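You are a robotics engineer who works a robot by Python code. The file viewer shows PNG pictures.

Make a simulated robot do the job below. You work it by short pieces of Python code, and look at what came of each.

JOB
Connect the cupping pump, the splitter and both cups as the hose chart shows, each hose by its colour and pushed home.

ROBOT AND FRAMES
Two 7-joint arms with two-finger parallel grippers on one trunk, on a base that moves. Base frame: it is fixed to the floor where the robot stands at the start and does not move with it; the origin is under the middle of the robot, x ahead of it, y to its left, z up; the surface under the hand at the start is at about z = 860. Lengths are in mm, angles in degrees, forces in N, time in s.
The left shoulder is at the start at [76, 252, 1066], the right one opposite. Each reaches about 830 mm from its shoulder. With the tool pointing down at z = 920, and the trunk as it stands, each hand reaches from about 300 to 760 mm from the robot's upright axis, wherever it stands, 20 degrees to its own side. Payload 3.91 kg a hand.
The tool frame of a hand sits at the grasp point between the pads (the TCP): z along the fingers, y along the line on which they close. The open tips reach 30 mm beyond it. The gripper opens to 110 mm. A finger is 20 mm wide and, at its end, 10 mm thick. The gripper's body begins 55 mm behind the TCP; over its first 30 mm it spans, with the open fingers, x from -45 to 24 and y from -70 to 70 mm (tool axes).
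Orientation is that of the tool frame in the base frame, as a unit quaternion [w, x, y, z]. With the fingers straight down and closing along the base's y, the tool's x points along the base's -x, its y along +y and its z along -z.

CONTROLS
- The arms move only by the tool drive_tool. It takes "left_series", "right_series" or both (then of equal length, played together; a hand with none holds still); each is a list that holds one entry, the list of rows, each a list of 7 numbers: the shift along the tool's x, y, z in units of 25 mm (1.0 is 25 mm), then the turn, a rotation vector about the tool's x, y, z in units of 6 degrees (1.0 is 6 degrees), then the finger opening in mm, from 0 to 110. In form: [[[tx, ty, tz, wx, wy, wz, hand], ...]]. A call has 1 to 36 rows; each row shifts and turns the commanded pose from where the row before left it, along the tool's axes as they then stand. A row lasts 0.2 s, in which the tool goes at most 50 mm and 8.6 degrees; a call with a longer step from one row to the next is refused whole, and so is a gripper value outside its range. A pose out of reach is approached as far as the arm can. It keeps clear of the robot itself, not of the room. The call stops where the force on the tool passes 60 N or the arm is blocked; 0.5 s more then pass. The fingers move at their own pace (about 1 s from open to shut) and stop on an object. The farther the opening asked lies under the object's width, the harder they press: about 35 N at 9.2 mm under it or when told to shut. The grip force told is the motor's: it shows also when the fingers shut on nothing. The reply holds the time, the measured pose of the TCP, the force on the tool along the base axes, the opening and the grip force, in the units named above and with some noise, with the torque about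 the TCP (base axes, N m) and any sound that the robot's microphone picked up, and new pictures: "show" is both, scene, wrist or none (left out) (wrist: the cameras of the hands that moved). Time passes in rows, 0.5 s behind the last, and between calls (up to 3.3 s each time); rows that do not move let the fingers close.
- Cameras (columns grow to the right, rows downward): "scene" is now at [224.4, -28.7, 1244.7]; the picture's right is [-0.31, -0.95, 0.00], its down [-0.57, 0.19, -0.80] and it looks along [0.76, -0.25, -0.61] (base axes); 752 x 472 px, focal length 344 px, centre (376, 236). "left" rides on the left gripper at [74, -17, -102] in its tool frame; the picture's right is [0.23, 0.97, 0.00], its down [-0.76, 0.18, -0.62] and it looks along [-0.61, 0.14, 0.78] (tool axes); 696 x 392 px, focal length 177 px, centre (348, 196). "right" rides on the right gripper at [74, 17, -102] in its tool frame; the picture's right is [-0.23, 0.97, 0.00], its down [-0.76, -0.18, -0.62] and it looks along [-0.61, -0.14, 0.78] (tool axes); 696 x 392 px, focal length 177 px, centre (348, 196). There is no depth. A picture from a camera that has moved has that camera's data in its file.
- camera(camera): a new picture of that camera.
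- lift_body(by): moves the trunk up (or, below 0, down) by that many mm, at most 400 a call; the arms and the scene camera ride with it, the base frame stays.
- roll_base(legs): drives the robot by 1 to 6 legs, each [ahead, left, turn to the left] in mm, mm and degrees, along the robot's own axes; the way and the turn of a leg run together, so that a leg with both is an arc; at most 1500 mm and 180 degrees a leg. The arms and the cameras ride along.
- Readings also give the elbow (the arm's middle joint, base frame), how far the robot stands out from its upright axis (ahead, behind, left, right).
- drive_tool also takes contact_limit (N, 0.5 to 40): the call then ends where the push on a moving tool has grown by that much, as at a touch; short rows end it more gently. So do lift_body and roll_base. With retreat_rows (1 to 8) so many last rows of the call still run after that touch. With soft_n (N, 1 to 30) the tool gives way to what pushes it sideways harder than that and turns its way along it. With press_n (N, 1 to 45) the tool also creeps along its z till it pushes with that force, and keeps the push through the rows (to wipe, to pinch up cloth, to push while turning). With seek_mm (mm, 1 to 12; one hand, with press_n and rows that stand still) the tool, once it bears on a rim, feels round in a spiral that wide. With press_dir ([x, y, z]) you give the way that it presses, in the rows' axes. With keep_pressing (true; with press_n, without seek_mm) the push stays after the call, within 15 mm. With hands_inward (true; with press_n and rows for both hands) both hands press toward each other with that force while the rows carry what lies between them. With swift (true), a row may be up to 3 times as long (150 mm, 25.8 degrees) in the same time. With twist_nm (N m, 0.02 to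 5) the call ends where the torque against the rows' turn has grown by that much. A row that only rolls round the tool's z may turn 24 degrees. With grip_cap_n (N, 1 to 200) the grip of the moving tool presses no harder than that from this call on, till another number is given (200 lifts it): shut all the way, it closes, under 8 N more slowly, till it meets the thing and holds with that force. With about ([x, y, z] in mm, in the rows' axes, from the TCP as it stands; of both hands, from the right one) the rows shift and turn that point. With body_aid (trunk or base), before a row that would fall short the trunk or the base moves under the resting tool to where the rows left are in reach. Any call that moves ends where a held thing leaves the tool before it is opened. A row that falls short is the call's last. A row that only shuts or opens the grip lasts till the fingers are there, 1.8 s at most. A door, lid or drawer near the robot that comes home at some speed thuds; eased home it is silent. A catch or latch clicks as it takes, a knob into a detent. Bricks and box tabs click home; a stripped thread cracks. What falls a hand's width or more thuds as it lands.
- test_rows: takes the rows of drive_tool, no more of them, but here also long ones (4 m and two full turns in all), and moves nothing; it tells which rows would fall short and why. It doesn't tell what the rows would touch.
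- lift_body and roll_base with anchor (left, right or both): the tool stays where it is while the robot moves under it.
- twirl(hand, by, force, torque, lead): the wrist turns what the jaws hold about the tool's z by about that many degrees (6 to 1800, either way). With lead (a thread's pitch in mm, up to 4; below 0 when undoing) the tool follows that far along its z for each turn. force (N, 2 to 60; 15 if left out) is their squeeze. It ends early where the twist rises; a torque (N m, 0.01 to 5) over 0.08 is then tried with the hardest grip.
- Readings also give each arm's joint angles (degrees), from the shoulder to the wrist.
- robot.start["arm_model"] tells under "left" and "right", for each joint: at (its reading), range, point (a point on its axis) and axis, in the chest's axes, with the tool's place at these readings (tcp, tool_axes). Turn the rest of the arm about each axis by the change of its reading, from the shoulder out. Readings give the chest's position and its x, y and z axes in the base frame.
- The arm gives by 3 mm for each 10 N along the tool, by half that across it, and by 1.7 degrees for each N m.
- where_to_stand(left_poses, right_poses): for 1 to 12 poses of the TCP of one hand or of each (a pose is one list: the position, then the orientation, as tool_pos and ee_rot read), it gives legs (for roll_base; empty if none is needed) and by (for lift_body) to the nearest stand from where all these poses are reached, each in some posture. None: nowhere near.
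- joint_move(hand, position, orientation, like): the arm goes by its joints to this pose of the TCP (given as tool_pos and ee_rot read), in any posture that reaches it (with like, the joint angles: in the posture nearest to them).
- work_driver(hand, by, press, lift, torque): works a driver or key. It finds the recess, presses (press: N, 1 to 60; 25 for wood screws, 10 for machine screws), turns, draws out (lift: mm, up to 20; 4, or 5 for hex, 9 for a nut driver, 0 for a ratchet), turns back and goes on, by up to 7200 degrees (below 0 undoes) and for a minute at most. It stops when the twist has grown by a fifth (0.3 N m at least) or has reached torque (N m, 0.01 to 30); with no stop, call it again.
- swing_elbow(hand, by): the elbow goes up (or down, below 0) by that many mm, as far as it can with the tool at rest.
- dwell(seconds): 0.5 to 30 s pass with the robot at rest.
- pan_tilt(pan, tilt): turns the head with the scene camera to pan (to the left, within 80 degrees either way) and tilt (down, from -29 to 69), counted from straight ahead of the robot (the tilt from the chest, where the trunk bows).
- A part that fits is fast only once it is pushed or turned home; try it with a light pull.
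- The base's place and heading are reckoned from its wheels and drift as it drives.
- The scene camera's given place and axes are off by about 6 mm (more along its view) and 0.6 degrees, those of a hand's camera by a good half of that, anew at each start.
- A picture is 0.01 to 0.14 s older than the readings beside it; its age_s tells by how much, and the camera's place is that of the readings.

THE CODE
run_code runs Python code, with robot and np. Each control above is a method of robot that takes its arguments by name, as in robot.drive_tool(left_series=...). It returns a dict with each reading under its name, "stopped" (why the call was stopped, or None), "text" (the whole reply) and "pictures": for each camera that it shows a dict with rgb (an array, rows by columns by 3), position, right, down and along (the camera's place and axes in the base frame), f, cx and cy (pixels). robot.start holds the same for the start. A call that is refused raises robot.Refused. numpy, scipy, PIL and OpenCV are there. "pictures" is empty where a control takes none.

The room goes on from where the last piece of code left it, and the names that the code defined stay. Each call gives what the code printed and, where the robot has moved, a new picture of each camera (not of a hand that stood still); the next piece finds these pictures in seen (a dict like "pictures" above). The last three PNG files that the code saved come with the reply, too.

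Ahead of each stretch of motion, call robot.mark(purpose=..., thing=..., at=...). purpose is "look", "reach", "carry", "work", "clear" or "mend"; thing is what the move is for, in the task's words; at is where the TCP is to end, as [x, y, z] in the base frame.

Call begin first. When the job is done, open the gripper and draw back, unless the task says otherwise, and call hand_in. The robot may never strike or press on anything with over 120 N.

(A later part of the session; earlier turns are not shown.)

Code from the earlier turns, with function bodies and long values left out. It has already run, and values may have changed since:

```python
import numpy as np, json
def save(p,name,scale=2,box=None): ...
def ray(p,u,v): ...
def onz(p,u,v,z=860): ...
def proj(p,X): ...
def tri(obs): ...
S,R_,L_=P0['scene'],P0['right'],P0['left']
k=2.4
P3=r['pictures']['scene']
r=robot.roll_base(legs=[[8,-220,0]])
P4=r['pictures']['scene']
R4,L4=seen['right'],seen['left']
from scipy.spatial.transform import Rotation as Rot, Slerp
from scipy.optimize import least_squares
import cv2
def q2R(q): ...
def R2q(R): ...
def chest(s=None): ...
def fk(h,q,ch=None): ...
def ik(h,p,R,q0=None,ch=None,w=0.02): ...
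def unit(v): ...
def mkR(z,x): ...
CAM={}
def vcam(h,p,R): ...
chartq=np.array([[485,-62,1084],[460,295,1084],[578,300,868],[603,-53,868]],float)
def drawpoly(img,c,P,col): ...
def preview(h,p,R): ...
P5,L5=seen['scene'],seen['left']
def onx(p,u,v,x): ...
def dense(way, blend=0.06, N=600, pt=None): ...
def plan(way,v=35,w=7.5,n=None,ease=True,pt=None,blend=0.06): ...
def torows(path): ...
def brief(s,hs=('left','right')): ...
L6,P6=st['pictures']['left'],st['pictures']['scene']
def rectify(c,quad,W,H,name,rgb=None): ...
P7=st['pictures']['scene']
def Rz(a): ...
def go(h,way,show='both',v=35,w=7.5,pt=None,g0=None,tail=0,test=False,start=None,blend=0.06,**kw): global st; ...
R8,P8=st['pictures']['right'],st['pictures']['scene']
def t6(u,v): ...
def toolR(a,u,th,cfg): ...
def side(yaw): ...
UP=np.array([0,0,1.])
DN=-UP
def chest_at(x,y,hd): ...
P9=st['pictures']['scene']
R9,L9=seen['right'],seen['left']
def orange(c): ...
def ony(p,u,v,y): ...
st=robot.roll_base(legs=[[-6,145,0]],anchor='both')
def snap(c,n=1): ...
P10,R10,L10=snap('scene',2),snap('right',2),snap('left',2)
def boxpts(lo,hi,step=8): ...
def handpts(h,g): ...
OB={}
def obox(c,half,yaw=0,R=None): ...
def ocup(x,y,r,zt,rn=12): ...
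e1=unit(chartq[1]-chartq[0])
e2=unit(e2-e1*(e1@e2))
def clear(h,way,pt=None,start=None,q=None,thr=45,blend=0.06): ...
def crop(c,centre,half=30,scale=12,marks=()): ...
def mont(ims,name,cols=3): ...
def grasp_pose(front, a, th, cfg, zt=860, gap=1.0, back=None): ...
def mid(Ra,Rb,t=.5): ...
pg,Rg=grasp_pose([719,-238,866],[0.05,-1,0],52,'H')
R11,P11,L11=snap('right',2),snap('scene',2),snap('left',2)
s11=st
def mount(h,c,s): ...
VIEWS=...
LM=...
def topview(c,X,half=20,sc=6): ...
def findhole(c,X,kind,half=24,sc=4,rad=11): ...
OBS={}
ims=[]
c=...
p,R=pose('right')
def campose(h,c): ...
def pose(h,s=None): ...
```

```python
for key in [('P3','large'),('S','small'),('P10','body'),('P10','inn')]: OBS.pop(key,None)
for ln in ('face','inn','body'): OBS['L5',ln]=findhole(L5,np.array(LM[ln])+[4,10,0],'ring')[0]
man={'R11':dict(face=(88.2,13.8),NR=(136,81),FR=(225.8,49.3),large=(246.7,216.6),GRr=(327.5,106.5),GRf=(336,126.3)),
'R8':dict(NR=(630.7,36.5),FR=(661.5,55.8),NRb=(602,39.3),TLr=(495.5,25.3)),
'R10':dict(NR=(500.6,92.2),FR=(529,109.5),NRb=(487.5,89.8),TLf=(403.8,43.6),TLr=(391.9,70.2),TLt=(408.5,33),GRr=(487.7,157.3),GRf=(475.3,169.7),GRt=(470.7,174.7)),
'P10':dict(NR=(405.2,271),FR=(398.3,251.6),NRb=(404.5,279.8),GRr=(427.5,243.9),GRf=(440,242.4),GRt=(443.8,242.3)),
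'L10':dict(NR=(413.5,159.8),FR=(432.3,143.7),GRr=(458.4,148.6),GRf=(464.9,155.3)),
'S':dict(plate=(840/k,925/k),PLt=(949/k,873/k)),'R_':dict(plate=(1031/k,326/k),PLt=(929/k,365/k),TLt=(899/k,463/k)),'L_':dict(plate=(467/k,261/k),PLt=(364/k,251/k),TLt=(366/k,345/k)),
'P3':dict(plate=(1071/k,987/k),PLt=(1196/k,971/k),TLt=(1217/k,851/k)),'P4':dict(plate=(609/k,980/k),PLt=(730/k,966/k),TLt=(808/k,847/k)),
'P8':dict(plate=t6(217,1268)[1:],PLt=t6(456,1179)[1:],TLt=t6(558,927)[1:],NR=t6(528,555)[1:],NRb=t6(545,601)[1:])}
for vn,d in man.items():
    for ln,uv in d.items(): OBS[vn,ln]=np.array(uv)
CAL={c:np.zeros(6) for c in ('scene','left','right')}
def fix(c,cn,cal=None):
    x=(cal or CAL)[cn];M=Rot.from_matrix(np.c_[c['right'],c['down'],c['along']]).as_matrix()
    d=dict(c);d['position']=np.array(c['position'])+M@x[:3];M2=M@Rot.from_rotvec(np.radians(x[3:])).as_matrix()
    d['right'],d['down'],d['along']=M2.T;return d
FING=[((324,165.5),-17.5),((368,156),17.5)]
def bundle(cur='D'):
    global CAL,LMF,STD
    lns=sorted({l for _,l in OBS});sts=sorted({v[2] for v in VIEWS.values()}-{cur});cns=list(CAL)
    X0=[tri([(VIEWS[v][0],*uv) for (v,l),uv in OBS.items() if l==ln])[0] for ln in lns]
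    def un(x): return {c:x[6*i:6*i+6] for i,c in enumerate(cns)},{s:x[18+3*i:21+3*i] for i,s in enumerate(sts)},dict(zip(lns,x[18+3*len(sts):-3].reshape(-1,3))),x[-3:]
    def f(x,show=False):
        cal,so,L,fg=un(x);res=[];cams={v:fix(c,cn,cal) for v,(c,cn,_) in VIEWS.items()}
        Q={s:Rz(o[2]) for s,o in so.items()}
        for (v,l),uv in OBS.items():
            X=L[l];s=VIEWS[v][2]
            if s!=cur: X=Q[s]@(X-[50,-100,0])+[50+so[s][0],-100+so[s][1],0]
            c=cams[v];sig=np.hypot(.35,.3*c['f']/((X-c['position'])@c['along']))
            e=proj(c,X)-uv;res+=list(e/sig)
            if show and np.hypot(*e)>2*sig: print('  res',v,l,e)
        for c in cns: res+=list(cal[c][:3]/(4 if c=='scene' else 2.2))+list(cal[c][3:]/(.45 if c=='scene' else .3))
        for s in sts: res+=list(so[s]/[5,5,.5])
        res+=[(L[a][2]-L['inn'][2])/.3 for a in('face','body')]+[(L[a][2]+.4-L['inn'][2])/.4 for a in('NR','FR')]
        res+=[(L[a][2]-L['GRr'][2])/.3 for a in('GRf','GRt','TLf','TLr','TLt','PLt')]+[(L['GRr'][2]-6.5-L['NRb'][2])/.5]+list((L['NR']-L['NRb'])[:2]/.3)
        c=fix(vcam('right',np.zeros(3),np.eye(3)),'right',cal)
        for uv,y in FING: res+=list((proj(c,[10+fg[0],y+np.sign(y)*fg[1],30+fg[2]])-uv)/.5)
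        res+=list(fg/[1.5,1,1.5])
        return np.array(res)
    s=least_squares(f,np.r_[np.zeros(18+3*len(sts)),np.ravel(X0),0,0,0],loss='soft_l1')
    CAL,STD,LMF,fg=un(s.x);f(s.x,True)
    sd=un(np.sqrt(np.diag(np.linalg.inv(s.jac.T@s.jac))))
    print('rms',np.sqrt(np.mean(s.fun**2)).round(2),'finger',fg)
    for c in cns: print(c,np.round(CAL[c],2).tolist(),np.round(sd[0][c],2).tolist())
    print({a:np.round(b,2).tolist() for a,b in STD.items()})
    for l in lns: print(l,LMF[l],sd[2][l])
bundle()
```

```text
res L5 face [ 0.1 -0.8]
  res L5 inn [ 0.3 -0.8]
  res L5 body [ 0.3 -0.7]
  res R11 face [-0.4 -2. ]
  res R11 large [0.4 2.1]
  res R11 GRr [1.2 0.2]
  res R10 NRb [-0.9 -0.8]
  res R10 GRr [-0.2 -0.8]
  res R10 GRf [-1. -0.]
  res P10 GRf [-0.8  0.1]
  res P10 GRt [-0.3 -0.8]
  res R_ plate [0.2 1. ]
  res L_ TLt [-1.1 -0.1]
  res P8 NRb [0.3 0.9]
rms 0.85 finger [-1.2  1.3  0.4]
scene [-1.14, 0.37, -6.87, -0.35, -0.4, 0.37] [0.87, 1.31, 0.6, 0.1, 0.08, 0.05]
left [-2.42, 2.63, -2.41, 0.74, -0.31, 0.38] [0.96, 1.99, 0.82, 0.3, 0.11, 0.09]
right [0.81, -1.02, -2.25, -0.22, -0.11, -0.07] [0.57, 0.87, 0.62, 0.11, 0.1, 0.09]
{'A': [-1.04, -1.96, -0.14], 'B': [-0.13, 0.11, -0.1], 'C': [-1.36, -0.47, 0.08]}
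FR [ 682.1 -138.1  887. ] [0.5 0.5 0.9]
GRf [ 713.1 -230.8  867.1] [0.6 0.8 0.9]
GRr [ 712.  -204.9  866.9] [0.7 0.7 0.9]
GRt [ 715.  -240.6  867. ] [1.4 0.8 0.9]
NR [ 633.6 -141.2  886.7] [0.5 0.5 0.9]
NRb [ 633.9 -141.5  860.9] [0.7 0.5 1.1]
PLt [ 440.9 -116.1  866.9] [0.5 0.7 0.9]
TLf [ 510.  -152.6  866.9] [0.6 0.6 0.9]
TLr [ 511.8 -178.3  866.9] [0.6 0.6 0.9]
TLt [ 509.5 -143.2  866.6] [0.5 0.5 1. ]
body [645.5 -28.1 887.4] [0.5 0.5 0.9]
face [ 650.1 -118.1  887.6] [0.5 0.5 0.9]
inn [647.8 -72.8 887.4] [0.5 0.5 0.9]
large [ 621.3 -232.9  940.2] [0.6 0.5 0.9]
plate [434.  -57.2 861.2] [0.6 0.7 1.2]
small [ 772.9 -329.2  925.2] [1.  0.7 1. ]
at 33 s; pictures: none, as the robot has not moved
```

```python
def bundle2(cur='D'):
    lns=sorted({l for _,l in OBS});sts=sorted({v[2] for v in VIEWS.values()}-{cur});cns=list(CAL)
    def un(x): return {c:x[6*i:6*i+6] for i,c in enumerate(cns)},{s:x[18+3*i:21+3*i] for i,s in enumerate(sts)},dict(zip(lns,x[18+3*len(sts):-9].reshape(-1,3))),x[-9:-6],dict(zip(cns,x[-6:].reshape(3,2)))
    def pj(c,X,kk):
        d=(proj(c,X)-[c['cx'],c['cy']]);return np.array([c['cx'],c['cy']])+d*(1+kk[0]+kk[1]*(d@d)/c['cx']**2)
    def f(x,show=False):
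        cal,so,L,fg,K=un(x);res=[];cams={v:fix(c,cn,cal) for v,(c,cn,_) in VIEWS.items()}
        Q={s:Rz(o[2]) for s,o in so.items()}
        for (v,l),uv in OBS.items():
            X=L[l];s=VIEWS[v][2]
            if s!=cur: X=Q[s]@(X-[50,-100,0])+[50+so[s][0],-100+so[s][1],0]
            c=cams[v];sig=np.hypot(.35,.3*c['f']/((X-c['position'])@c['along']))
            e=pj(c,X,K[VIEWS[v][1]])-uv;res+=list(e/sig)
            if show and np.hypot(*e)>2*sig: print('  res',v,l,e)
        for c in cns: res+=list(cal[c][:3]/(4 if c=='scene' else 2.2))+list(cal[c][3:]/(.45 if c=='scene' else .3))+list(K[c]/.03)
        for s in sts: res+=list(so[s]/[5,5,.5])
        res+=[(L[a][2]-L['inn'][2])/.3 for a in('face','body')]+[(L[a][2]+.4-L['inn'][2])/.4 for a in('NR','FR')]
        res+=[(L[a][2]-L['GRr'][2])/.3 for a in('GRf','GRt','TLf','TLr','TLt','PLt')]+[(L['GRr'][2]-6.5-L['NRb'][2])/.5]+list((L['NR']-L['NRb'])[:2]/.3)
        c=fix(vcam('right',np.zeros(3),np.eye(3)),'right',cal)
        for uv,y in FING: res+=list((pj(c,[10+fg[0],y+np.sign(y)*fg[1],30+fg[2]],K['right'])-uv)/.5)
        res+=list(fg/[1.5,1,1.5])
        return np.array(res)
    s=least_squares(f,np.r_[np.ravel([CAL[c] for c in cns]),np.zeros(3*len(sts)),np.ravel([LMF[l] for l in lns]),np.zeros(9)],loss='soft_l1',x_scale='jac')
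    cal,so,L,fg,K=un(s.x);f(s.x,True);sd=un(np.sqrt(np.diag(np.linalg.inv(s.jac.T@s.jac))))
    print('rms',np.sqrt(np.mean(s.fun**2)).round(2),fg)
    for c in cns: print(c,np.round(cal[c],2).tolist(),np.round(K[c],4).tolist(),np.round(sd[4][c],4).tolist())
    for l in ('GRf','GRr','inn','large','small','NRb'): print(l,L[l])
bundle2()
def circle(c,a,r,n=24):
    a=unit(a);e=unit(np.cross(a,[.3,.5,.81]));f=np.cross(a,e);t=np.linspace(0,2*np.pi,n+1)
    return np.array(c)+r*(np.outer(np.cos(t),e)+np.outer(np.sin(t),f))
def plugmarks(front,a,r=6.5):
    a=unit(a);front=np.array(front,float)
    return [circle(front,a,r),circle(front-26*a,a,r),front+10*a]
a=unit(LMF['GRf']-LMF['GRr']);print(np.round(a,3).tolist())
at=unit(LMF['TLf']-LMF['TLr'])
ims=[]
for c,cn in ((R11,'right'),(R10,'right'),(P11,'scene')):
    c=fix(c,cn);ims.append(crop(c,proj(c,LMF['GRf']-10*a),20,15,plugmarks(LMF['GRf'],a)))
for c,cn,hf in ((R11,'right',50),(R10,'right',25),(P11,'scene',20)):
    c=fix(c,cn);ims.append(crop(c,proj(c,LMF['TLf']-10*at),hf,300//hf,plugmarks(LMF['TLf'],at)))
mont(ims,'a.png')
```

```text
res R11 large [0.4 1.9]
  res R10 NRb [-0.7 -0.9]
  res R10 GRr [-0.1 -0.8]
  res R10 GRf [-0.8 -0. ]
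  res P10 GRt [-0.  -0.8]
  res L_ TLt [-1.1 -0. ]
  res P8 NRb [0.1 0.8]
rms 0.8 [-1.2  1.1  0.7]
scene [-0.98, -0.23, -9.03, -0.41, -0.4, 0.37] [0.0054, -0.0082] [0.0045, 0.007]
left [-2.12, 2.72, -1.91, 0.8, -0.32, 0.35] [-0.0013, -0.0002] [0.0076, 0.0105]
right [1.35, -1.77, -1.95, -0.37, -0.2, -0.06] [0.0031, -0.0094] [0.0061, 0.0052]
GRf [ 713.4 -231.4  866.6]
GRr [ 712.2 -205.5  866.4]
inn [648.1 -73.  887. ]
large [ 621.6 -233.3  939.7]
small [ 773.3 -329.5  924.6]
NRb [ 634.3 -141.7  860.4]
[0.043, -0.999, 0.006]
at 33 s; pictures: a.png
```

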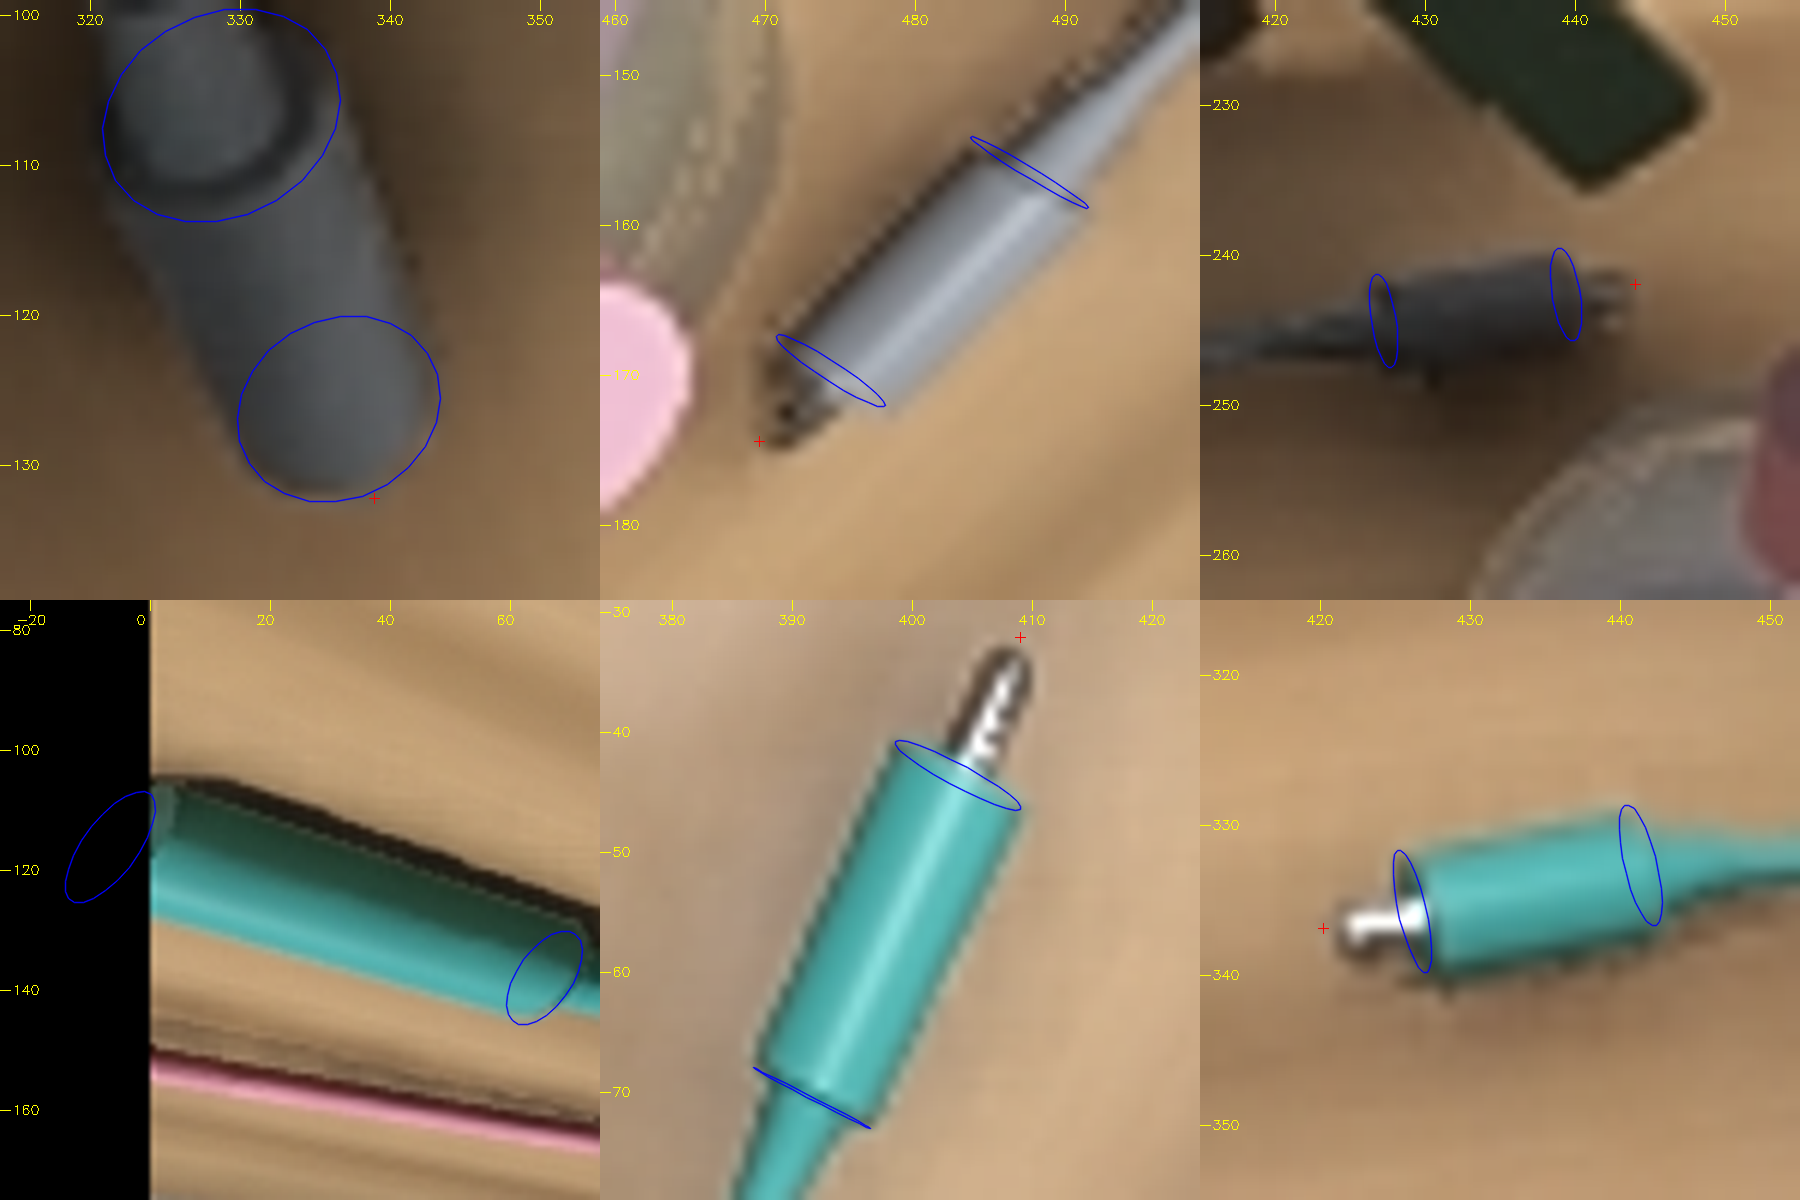

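```python
ZT=860.5
OB['table']=lambda P:P[:,2]-ZT
OB['split']=obox([655,-73,874],[24.5,67,13.5],3)
OB['large']=ocup(621.3,-233,42,940);OB['small']=ocup(773,-329.3,29,925)
OB['chart']=obox(chartq.mean(0)+[-3,5,2],[181,128,4],R=np.c_[e1,e2,np.cross(e1,e2)])
OB['pump']=obox([805,80,928],[58,101,68],4.5)
GRf=np.array([713.0,-231.2,866.5]);aG=unit([0.05,-1,0])
pg,Rg=grasp_pose(GRf,aG,52,'H',zt=ZT,gap=0)
clear('right',[(pg,Rg,28)])
def line(R,d,n,g): return [[float(x) for x in np.r_[R.T@np.array(d,float)/n/25,0,0,0,g]]]*n
def drive(h,rows,show='both',**kw):
    global st
    st=robot.drive_tool(**{h+'_series':[rows]},show=show,**kw);brief(st,[h]);p,R=pose(h);print('  true',p);return p,R
p,R=pose('right')
rows=torows(plan([(p,R,34),(pg+[0,0,4],Rg,28)],v=5,ease=False))+line(Rg,[0,0,-6.4],8,28)
robot.mark(purpose="reach",thing="grey hose plug",at=list(pg))
p,R=drive('right',rows,contact_limit=2.5)
print('corner',p+R@[10,0,30],p-pg)
```

```text
clear: finger/table 0@4, finger/large 24@4, wrist/pump 27@4, cam/split 28@4, cam/pump 29@4, body/large 31@4, body/split 34@4, cam/table 40@4, finger/split 42@4 | n 4 q [ 102.8    4.3 -108.6   41.3 -110.    96.2  -48.7] e 0.0 el [ 465.  -254.5 1133.7]
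stopped: stopped in row 17 (right hand): the force on the tool changed by as much as was asked; the commanded pose now lies on the row's line, as far along as the tool got t 36.5
right [ 712.3 -200.1  889.6] z [0.033, -0.617, -0.786] x [-0.034, 0.786, -0.618] F [0.0, 0.0, 0.1] M [-0.01, 0.01, 0.0] w 29.1 g 0.2 q [102.5, 3.5, -108.6, 39.9, -110.1, 95.9, -48.9] el [465.1, -249.5, 1135.7]
  >> right joints allow a turn about the tool's z of: [230.0, -120.0]
  >> stops so far: 1
  >> stopped in row 17 (right hand): the force on the tool changed by as much as was asked; the commanded pose now lies on the row's line, as far along as the tool got
  true [ 712.3 -200.1  889.6]
corner [ 712.9 -210.7  859.8] [ 0.7  2.3 -0.7]
at 36 s; pictures: scene, right
```

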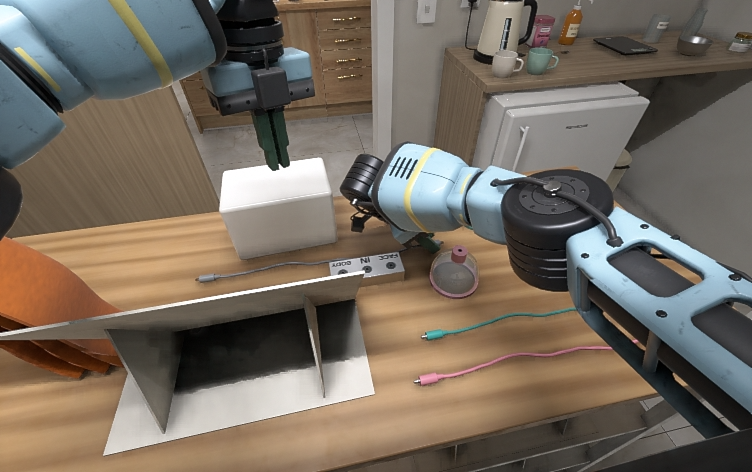

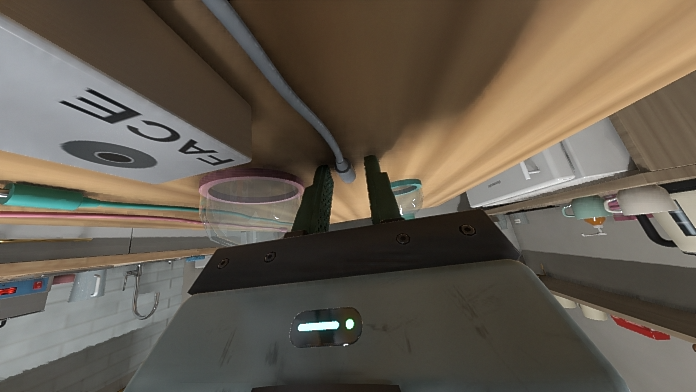

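```python
R12,P12=snap('right',3),snap('scene',2);s12=st
print(fk('right',st['right_joint angles'])[0],st['chest position'],st['pictures']['right']['position'],R12['position'])
c=fix(R12,'right')
mont([crop(c,(346,172),30,10,plugmarks(GRf,aG,6)),crop(c,(112,157),30,10,[LMF['face'],circle(LMF['face'],UP,3)]),crop(c,(245,160),30,10,[LMF['FR']]),crop(c,(150,175),30,10,[LMF['NR']]),
      crop(fix(P12,'scene'),(430,245),20,15,plugmarks(GRf,aG,6)+[np.array([p+R@[x,-24.5,z] for x,z in ((10,0),(10,30),(-10,30),(-10,0))])]),crop(fix(P12,'scene'),(450,255),20,15,[LMF['large']])],'a.png')
```

```text
[ 712.7 -200.1  889.2] [99.9, -31.4, 1197.0] [723.7 -78.2 924.1] [723.7 -78.2 924.1]
at 36 s; pictures: a.png
```

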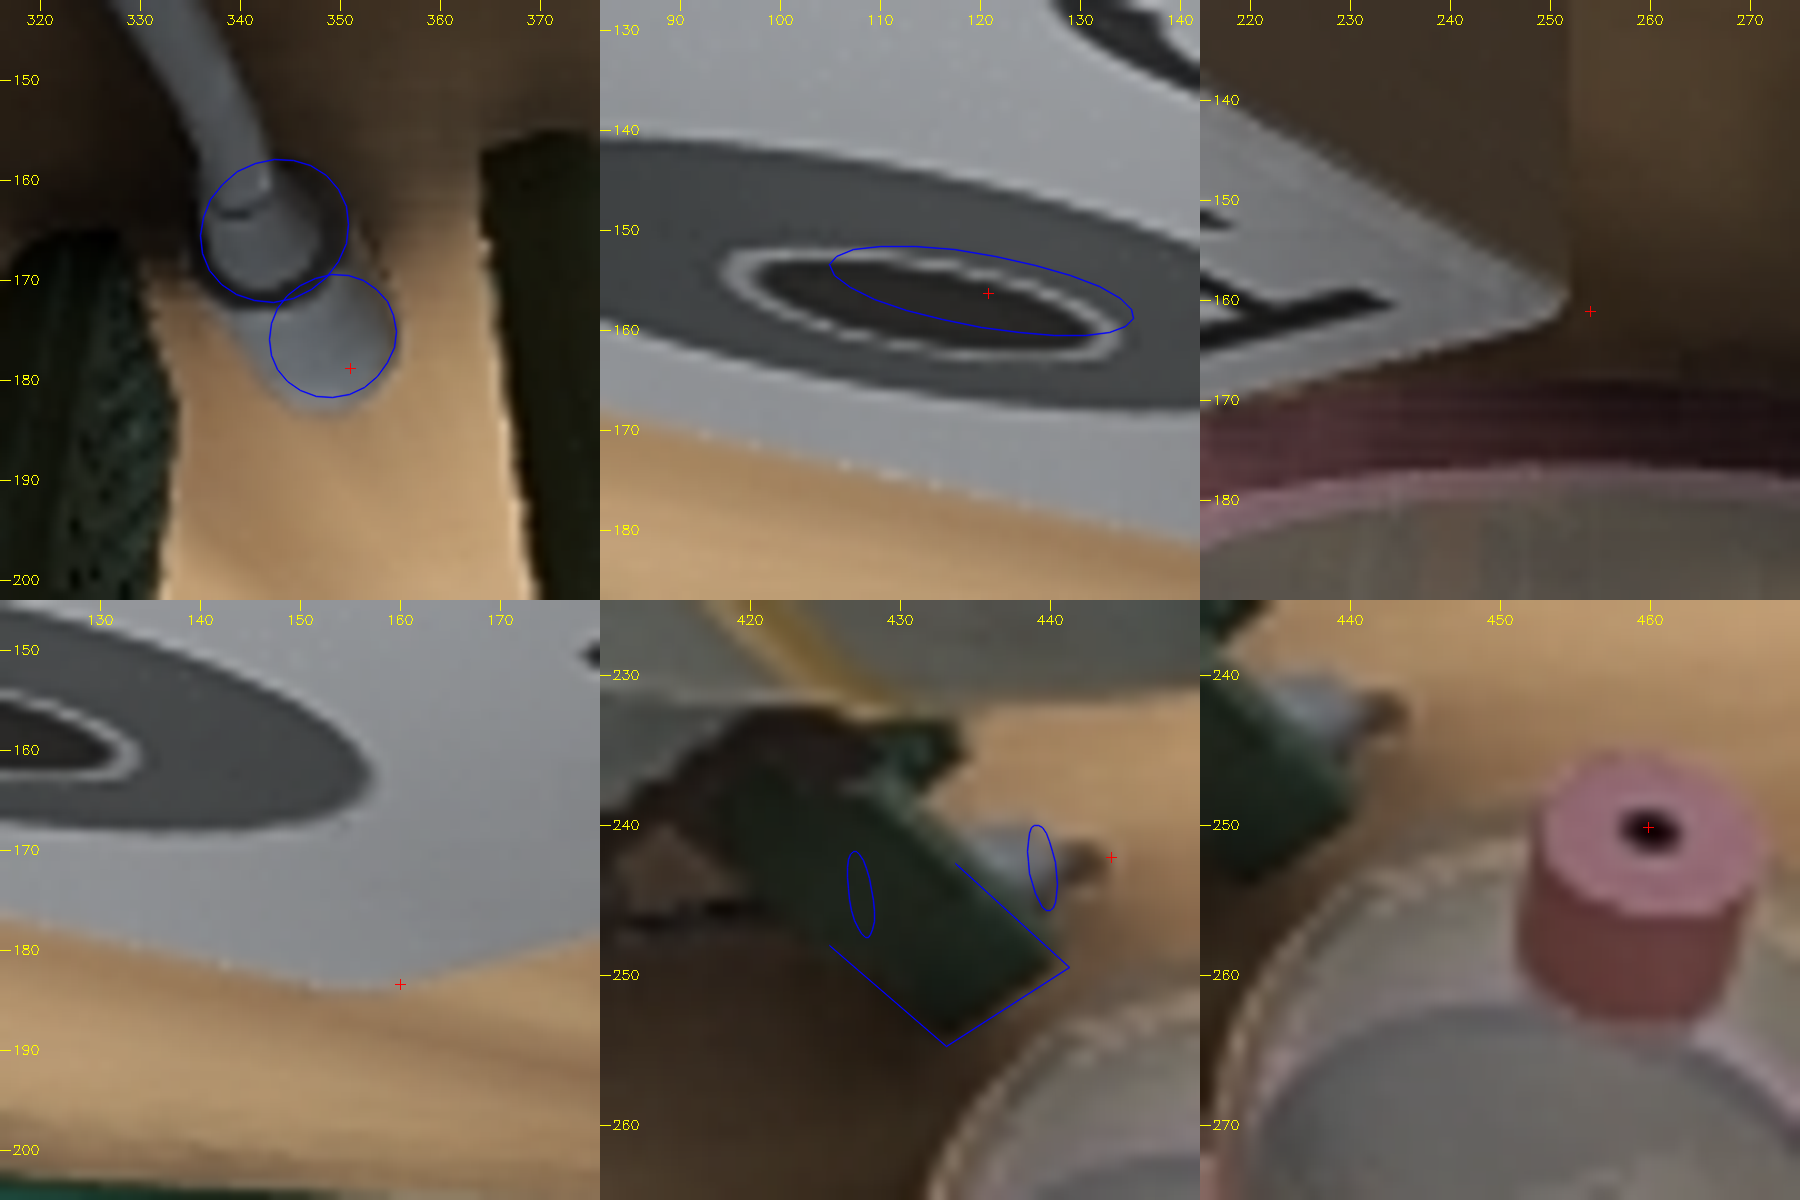

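```python
p,R=drive('right',[[0,0,0,0,0,0,0]])
R13=snap('right',3);c=fix(R13,'right')
mont([crop(fix(R12,'right'),(346,172),30,10,plugmarks(GRf,aG,6)),crop(c,(346,172),30,10,plugmarks(GRf,aG,6)),crop(fix(snap('scene',2),'scene'),(430,245),20,15,plugmarks(GRf,aG,6))],'a.png')
```

```text
stopped: None t 37.0
right [ 712.2 -200.1  889.5] z [0.033, -0.617, -0.786] x [-0.034, 0.786, -0.618] F [0.5, 0.2, -0.1] M [0.0, 0.02, -0.04] w 12.3 g 35.3 q [102.5, 3.5, -108.6, 39.9, -110.1, 95.9, -48.9] el [465.1, -249.5, 1135.7]
  >> right joints allow a turn about the tool's z of: [230.0, -120.0]
  >> stops so far: 1
  true [ 712.2 -200.1  889.5]
at 37 s; pictures: scene, right, a.png
```

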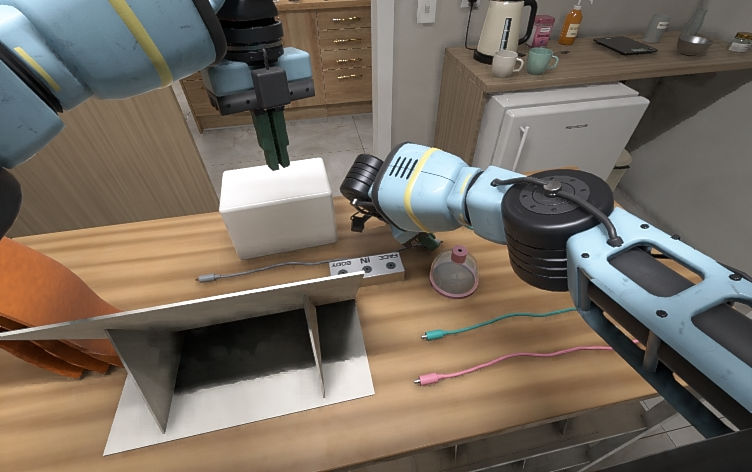

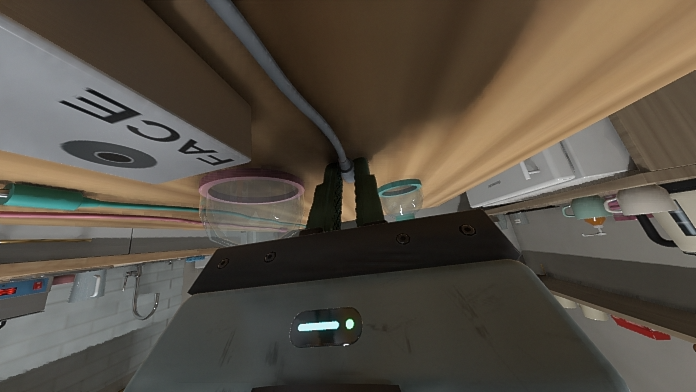

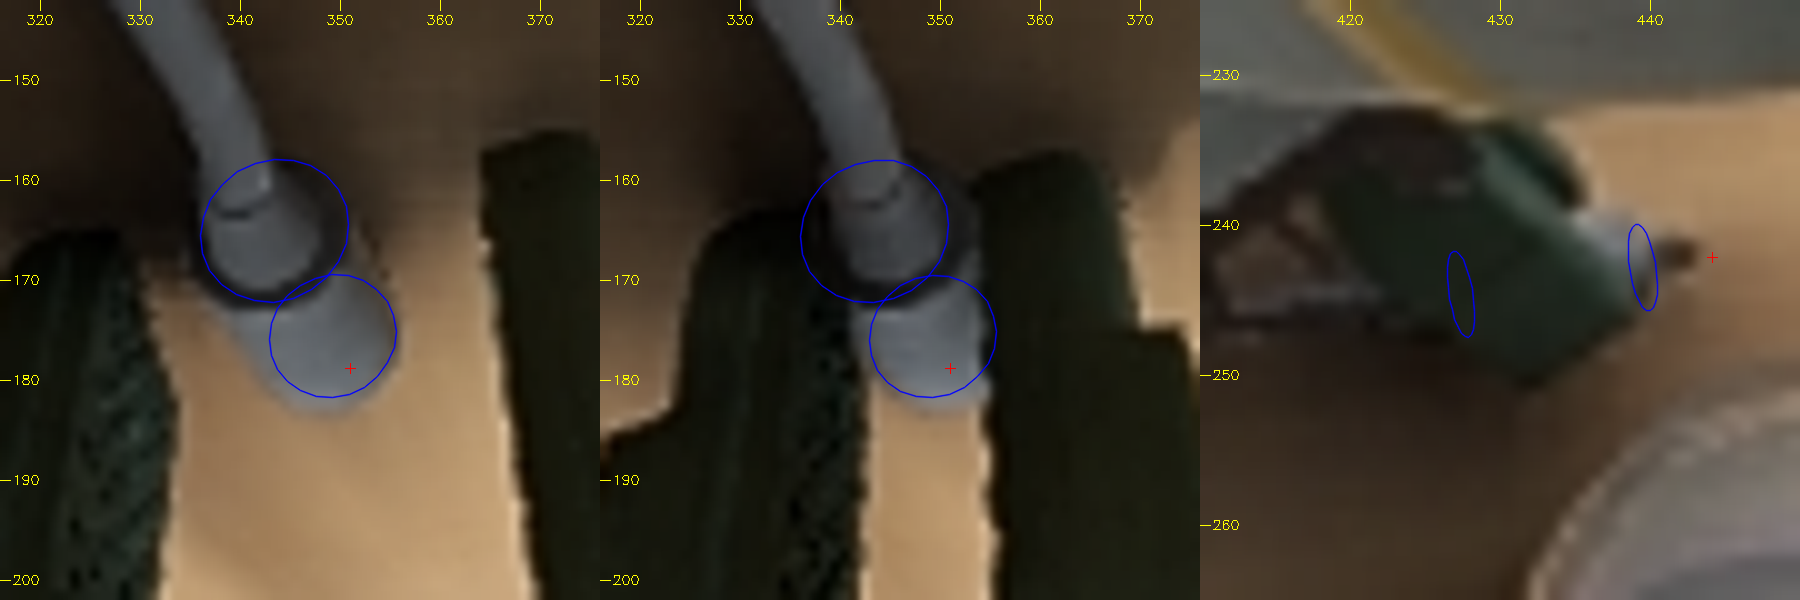

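```python
def toolcam(h,c):
    d=fix(vcam(h,np.zeros(3),np.eye(3)),h);d['rgb']=c['rgb'];return d
def onplane(c,uv,X,n):
    o,d=ray(c,*uv);return o+d*((np.array(X)-o)@n)/(d@n)
tc=toolcam('right',R13);aT=R.T@aG;fT=R.T@(GRf-p)
f1=onplane(tc,(348.5,176.6),fT,aT);r1=onplane(tc,(344.7,165),fT-26*aT,aT)
print(fT,f1,r1,np.round(aT,3).tolist(),np.round(unit(f1-r1),3).tolist())
aT=unit(aT*[1,0,1]);fT=f1*[1,0,1]
def ins_pose(sock,yaw,h,fT,aT):
    # h: height of the sleeve's front over the socket's top
    th=np.degrees(np.arctan2(abs(aT[0]),aT[2]));R=toolR(DN,side(yaw),th,'T' if aT[0]>0 else 'H')
    return np.array(sock)+[0,0,h]-R@fT,R
def at(X,R,pt): return np.array(X,float)-R@pt
pi,Ri=ins_pose(LMF['inn'],100,24,fT,aT)
Rm=mid(R,Ri,.55)
way=[(p+[0,5,45],R,0),(at([690,-160,950],Rm,fT),Rm,0),(at([655,-82,940],Ri,fT),Ri,0),(pi,Ri,0)]
clear('right',way+[(pi-[0,0,24],Ri,13)],pt=fT);go('right',way,pt=fT,test=True)
```

```text
[-10.3  -0.8  37.3] [-10.8  -1.6  36.6] [10.   0.2 21.1] [-0.786, 0.003, 0.618] [-0.8, -0.068, 0.596]
clear: finger/table -1@0, finger/split 5@22, body/large 12@22, cam/pump 20@4, wrist/pump 25@0, cam/split 29@0, flange/large 31@22, body/split 32@0, finger/large 38@0, fore/large 38@22, cam/table 39@0, finger/chart 44@22, wrist/large 44@22 | n 22 q [ 83.   30.5 -67.3  68.2 -65.7  67.4 -73.9] e 0.0 el [ 417.7 -406.6 1059.5]
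16 rows; test: every row is in reach
at 37 s; pictures: scene
```

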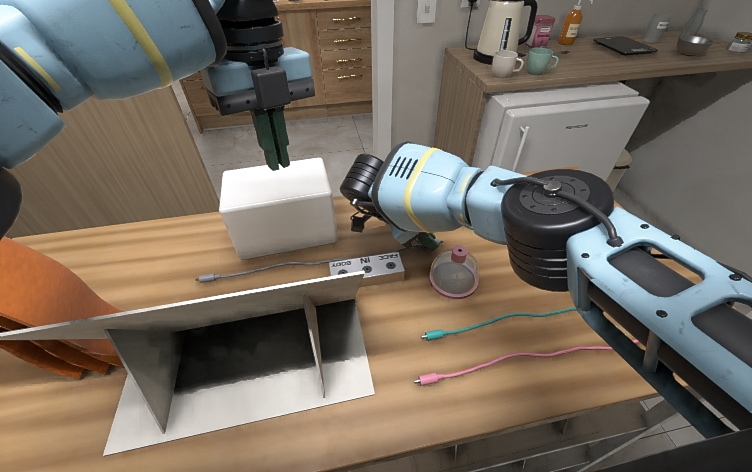

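```python
pi,Ri=ins_pose(LMF['inn'],110,20,fT,aT)
Rm=mid(R,Ri,.55)
way=[(p+[-3,3,45],R,0),(at([688,-160,950],Rm,fT),Rm,0),(at([655,-82,938],Ri,fT),Ri,0),(pi,Ri,0)]
clear('right',way+[(pi-[0,0,20],Ri,13)],pt=fT)
robot.mark(purpose="carry",thing="grey hose plug to the splitter's IN",at=list(pi))
go('right',way,pt=fT,v=25,w=7)
R14,P14,L14=snap('right',3),snap('scene',3),snap('left',3)
def hoverview(sock,cs,name='a.png',h='right'):
    p,R=pose(h);f=p+R@fT;a=R@aT;print('tip',f+9*a,'a',np.round(a,3).tolist(),'tip-sock',f+9*a-sock)
    ims=[];raw=[]
    for c,cn in cs:
        c=fix(c,cn);X=(f+sock)/2+[0,0,6];hf=int(np.clip(30*c['f']/((X-c['position'])@c['along']),15,50));s=600//(2*hf)
        ims.append(crop(c,proj(c,X),hf,s,[circle(f,a,6.5),circle(f-26*a,a,6.5),f+9*a,sock,circle(sock,-a,9)]));raw.append(crop(c,proj(c,X),hf,s))
    mont(ims+raw,name,len(cs))
hoverview(LMF['inn'],[(R14,'right'),(P14,'scene'),(L14,'left')]);save(L14,'b.png',2.5)
```

```text
clear: finger/table -1@0, finger/split 5@22, body/large 8@22, cam/pump 23@4, wrist/pump 25@0, cam/split 29@0, body/split 32@0, finger/large 38@0, cam/table 39@0, fore/large 40@22, finger/chart 45@22, flange/large 45@22 | n 22 q [ 85.8  24.7 -67.6  56.6 -63.3  78.2 -85.1] e 0.0 el [ 433.2 -374.3 1067.2]
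stopped: None t 41.0
right [655.3 -94.6 938.1] z [-0.273, 0.739, -0.616] x [-0.215, 0.577, 0.788] F [0.4, -1.4, 0.1] M [0.02, -0.03, -0.05] w 12.6 g 34.4 q [87.0, 25.5, -66.9, 58.2, -63.0, 79.2, -83.3] el [435.2, -379.9, 1074.9]
  >> right joints allow a turn about the tool's z of: [290.0, -90.0]
  >> stops so far: 1
  err [-0.  -1.  -0.5] [ 0.2 -0.   0.4] rows 18
tip [647.7 -73.8 898. ] a [0.0, 0.003, -1.0] tip-sock [-0.1 -0.9 10.6]
at 41 s; pictures: scene, right, a.png, b.png
```

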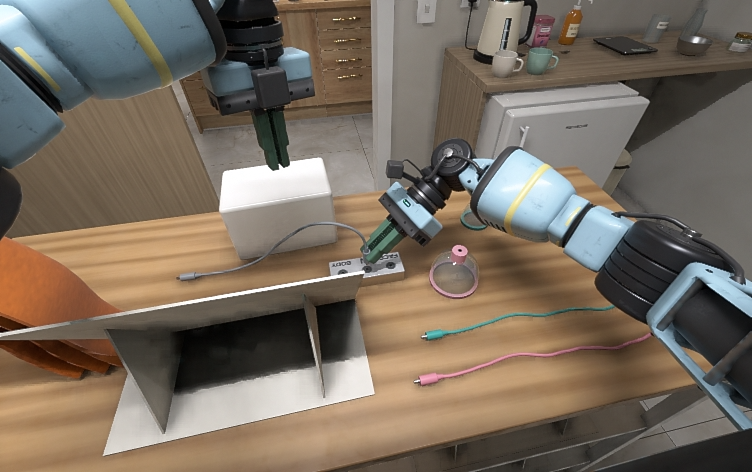

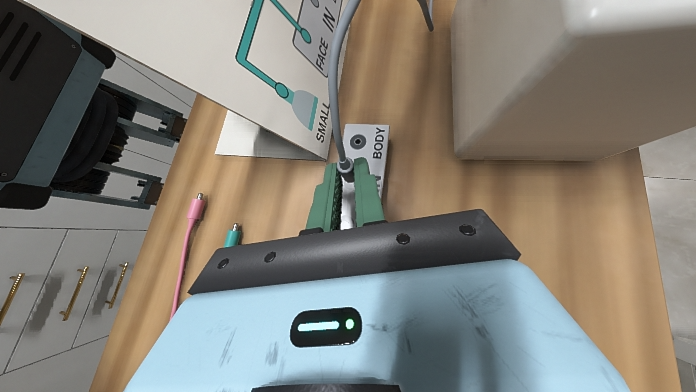

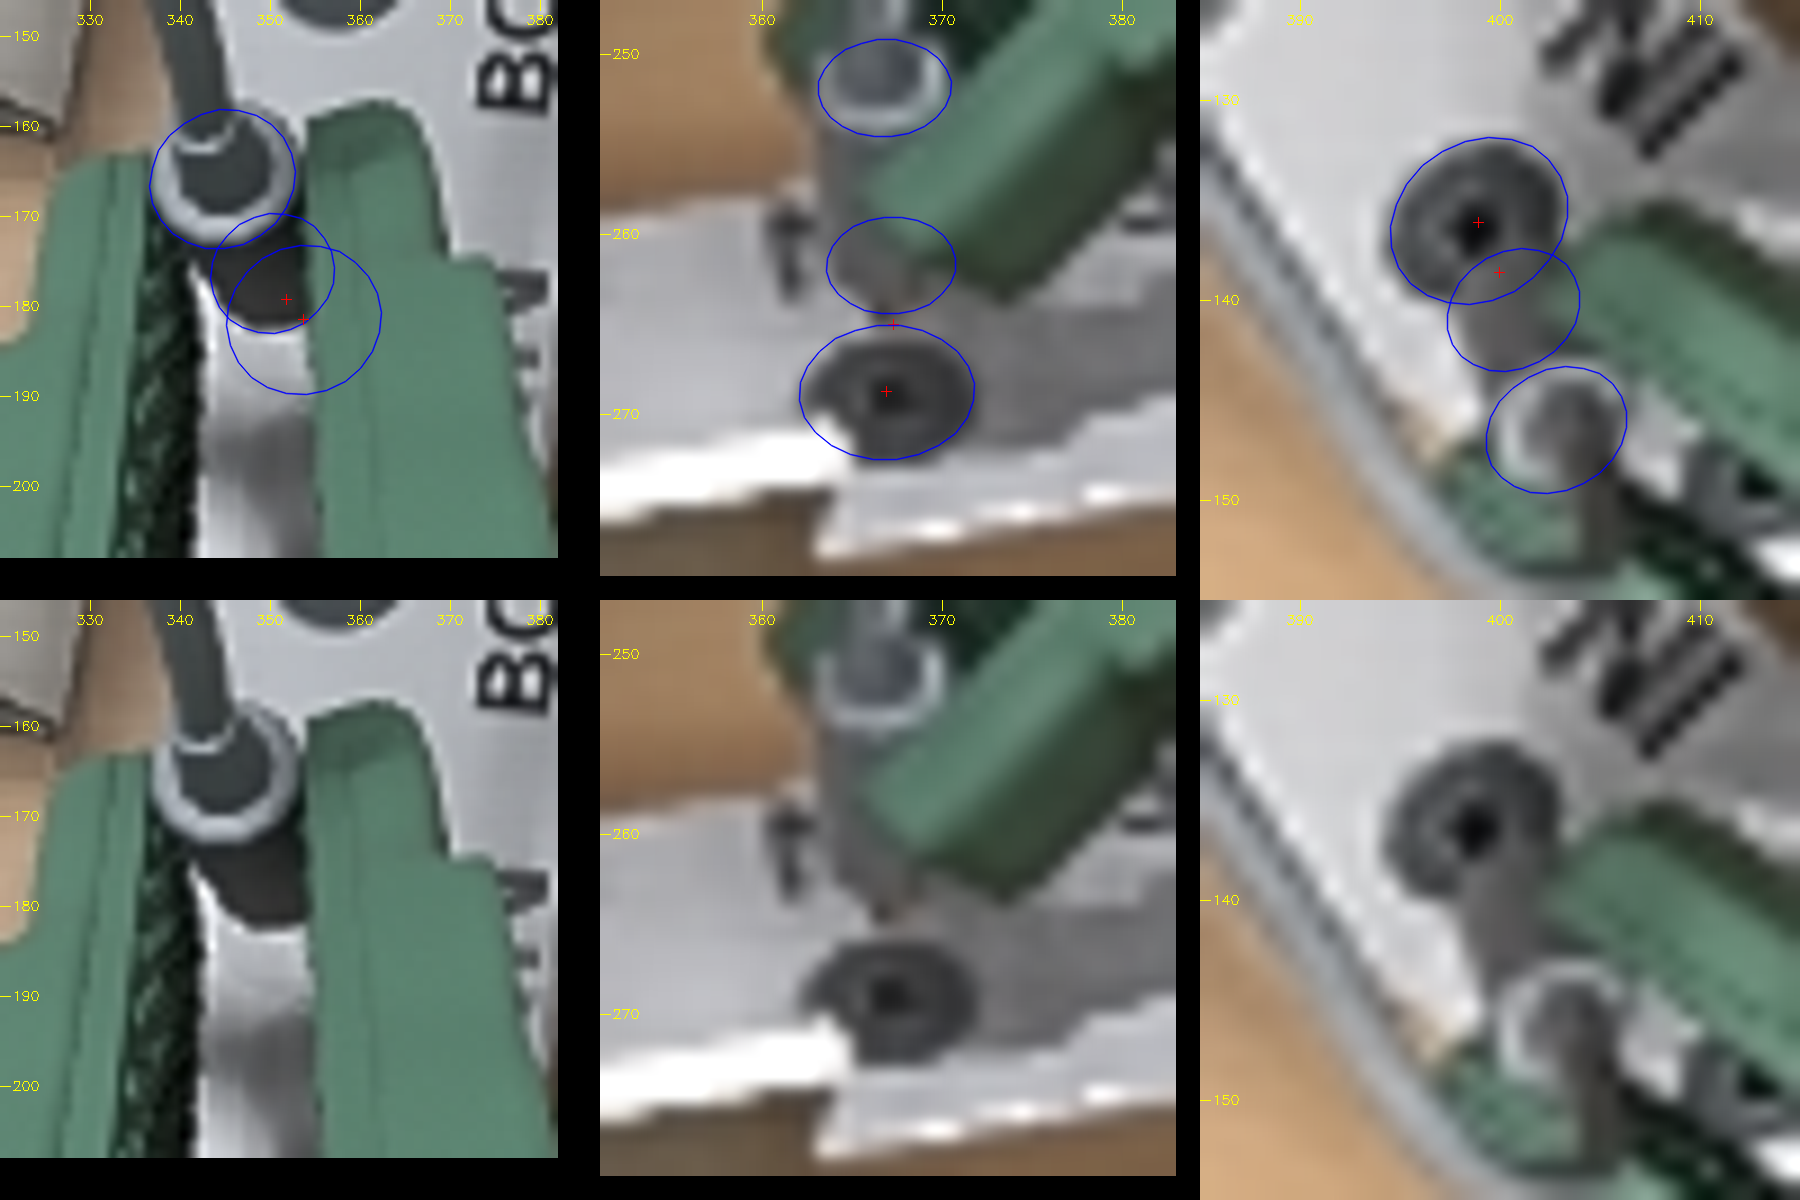

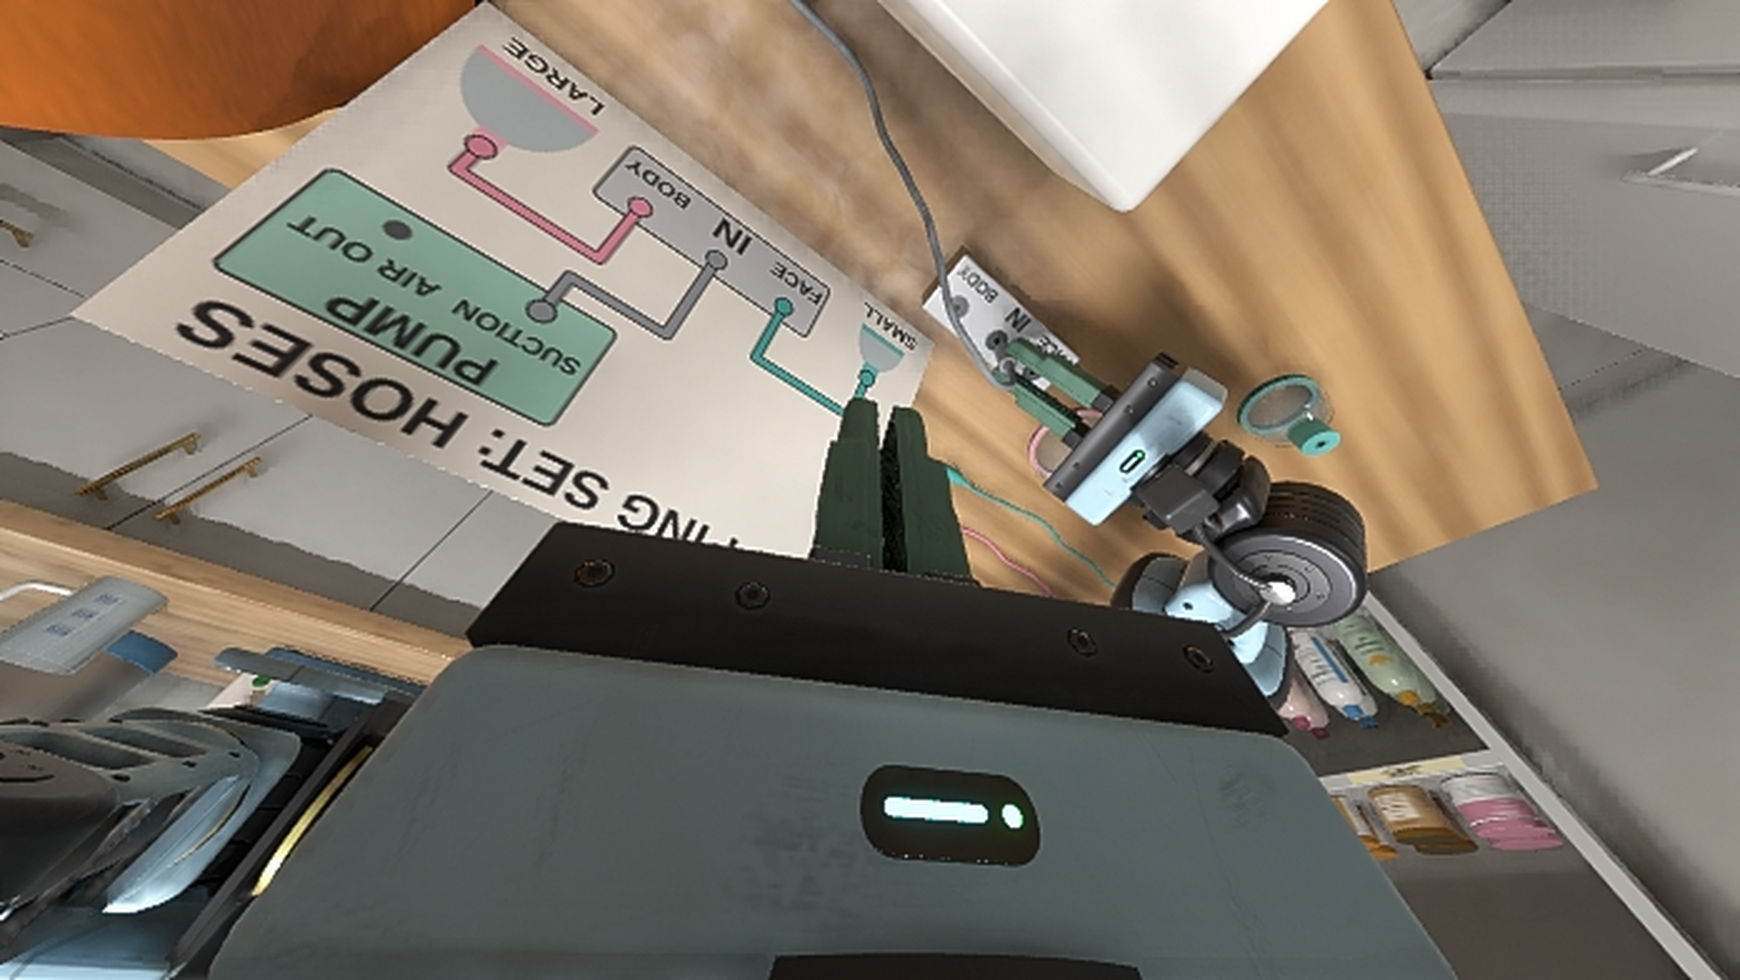

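```python
c=fix(R14,'right')
uv,W,s_,im=findhole(c,LMF['body'],'ring');print(uv,W-LMF['body'],s_)
for c,cn in ((P14,'scene'),(L14,'left')):
    for l in ('body','inn','face','large','small'):
        uv,W,s_,im=findhole(fix(c,cn),LMF[l],'ring' if l in('face','inn','body') else 'hole')
        if s_>.75: print(cn,l,W-LMF[l],round(s_,2))
print(pose('right')[0],st['right_tool_pos'],fk('right',st['right_joint angles'])[0])
```

```text
[358.  141.8] [-2.2 -0.1  0. ] 0.8765527360673329
scene face [-0.3  0.6  0. ] 0.82
scene large [-0.6  0.1  0. ] 0.97
left small [-0.  -0.5  0. ] 0.94
[655.3 -94.7 938.1] [655.9, -95.9, 938.8] [656.5 -95.3 938. ]
at 41 s; pictures: none, as the robot has not moved
```

```python
p,R=pose('right')
robot.mark(purpose="work",thing="grey hose plug into the splitter's IN",at=list(p+[-2,.5,-19.6]))
rows=line(R,[-2,.4,-6],2,0)+line(R,[0,0,-14],9,0)
p,R=drive('right',rows,contact_limit=6)
hoverview(LMF['inn'],[(snap('right',2),'right'),(snap('scene',3),'scene'),(snap('left',3),'left')])
```

```text
stopped: stopped in row 11 (right hand): the force on the tool changed by as much as was asked; the commanded pose now lies on the row's line, as far along as the tool got t 43.9
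right [653.6 -92.9 921.8] z [-0.272, 0.742, -0.613] x [-0.214, 0.575, 0.79] F [-0.5, -0.2, -0.1] M [0.03, 0.01, 0.0] w 12.6 g 35.0 q [85.6, 25.1, -66.9, 57.5, -63.3, 78.5, -84.9] el [433.3, -375.3, 1070.7]
  >> right joints allow a turn about the tool's z of: [290.0, -90.0]
  >> stops so far: 1
  >> stopped in row 11 (right hand): the force on the tool changed by as much as was asked; the commanded pose now lies on the row's line, as far along as the tool got
  true [653.6 -92.9 921.8]
tip [646.  -71.9 881.8] a [0.0, 0.007, -1.0] tip-sock [-1.8  1.  -5.6]
at 44 s; pictures: scene, right, a.png
```

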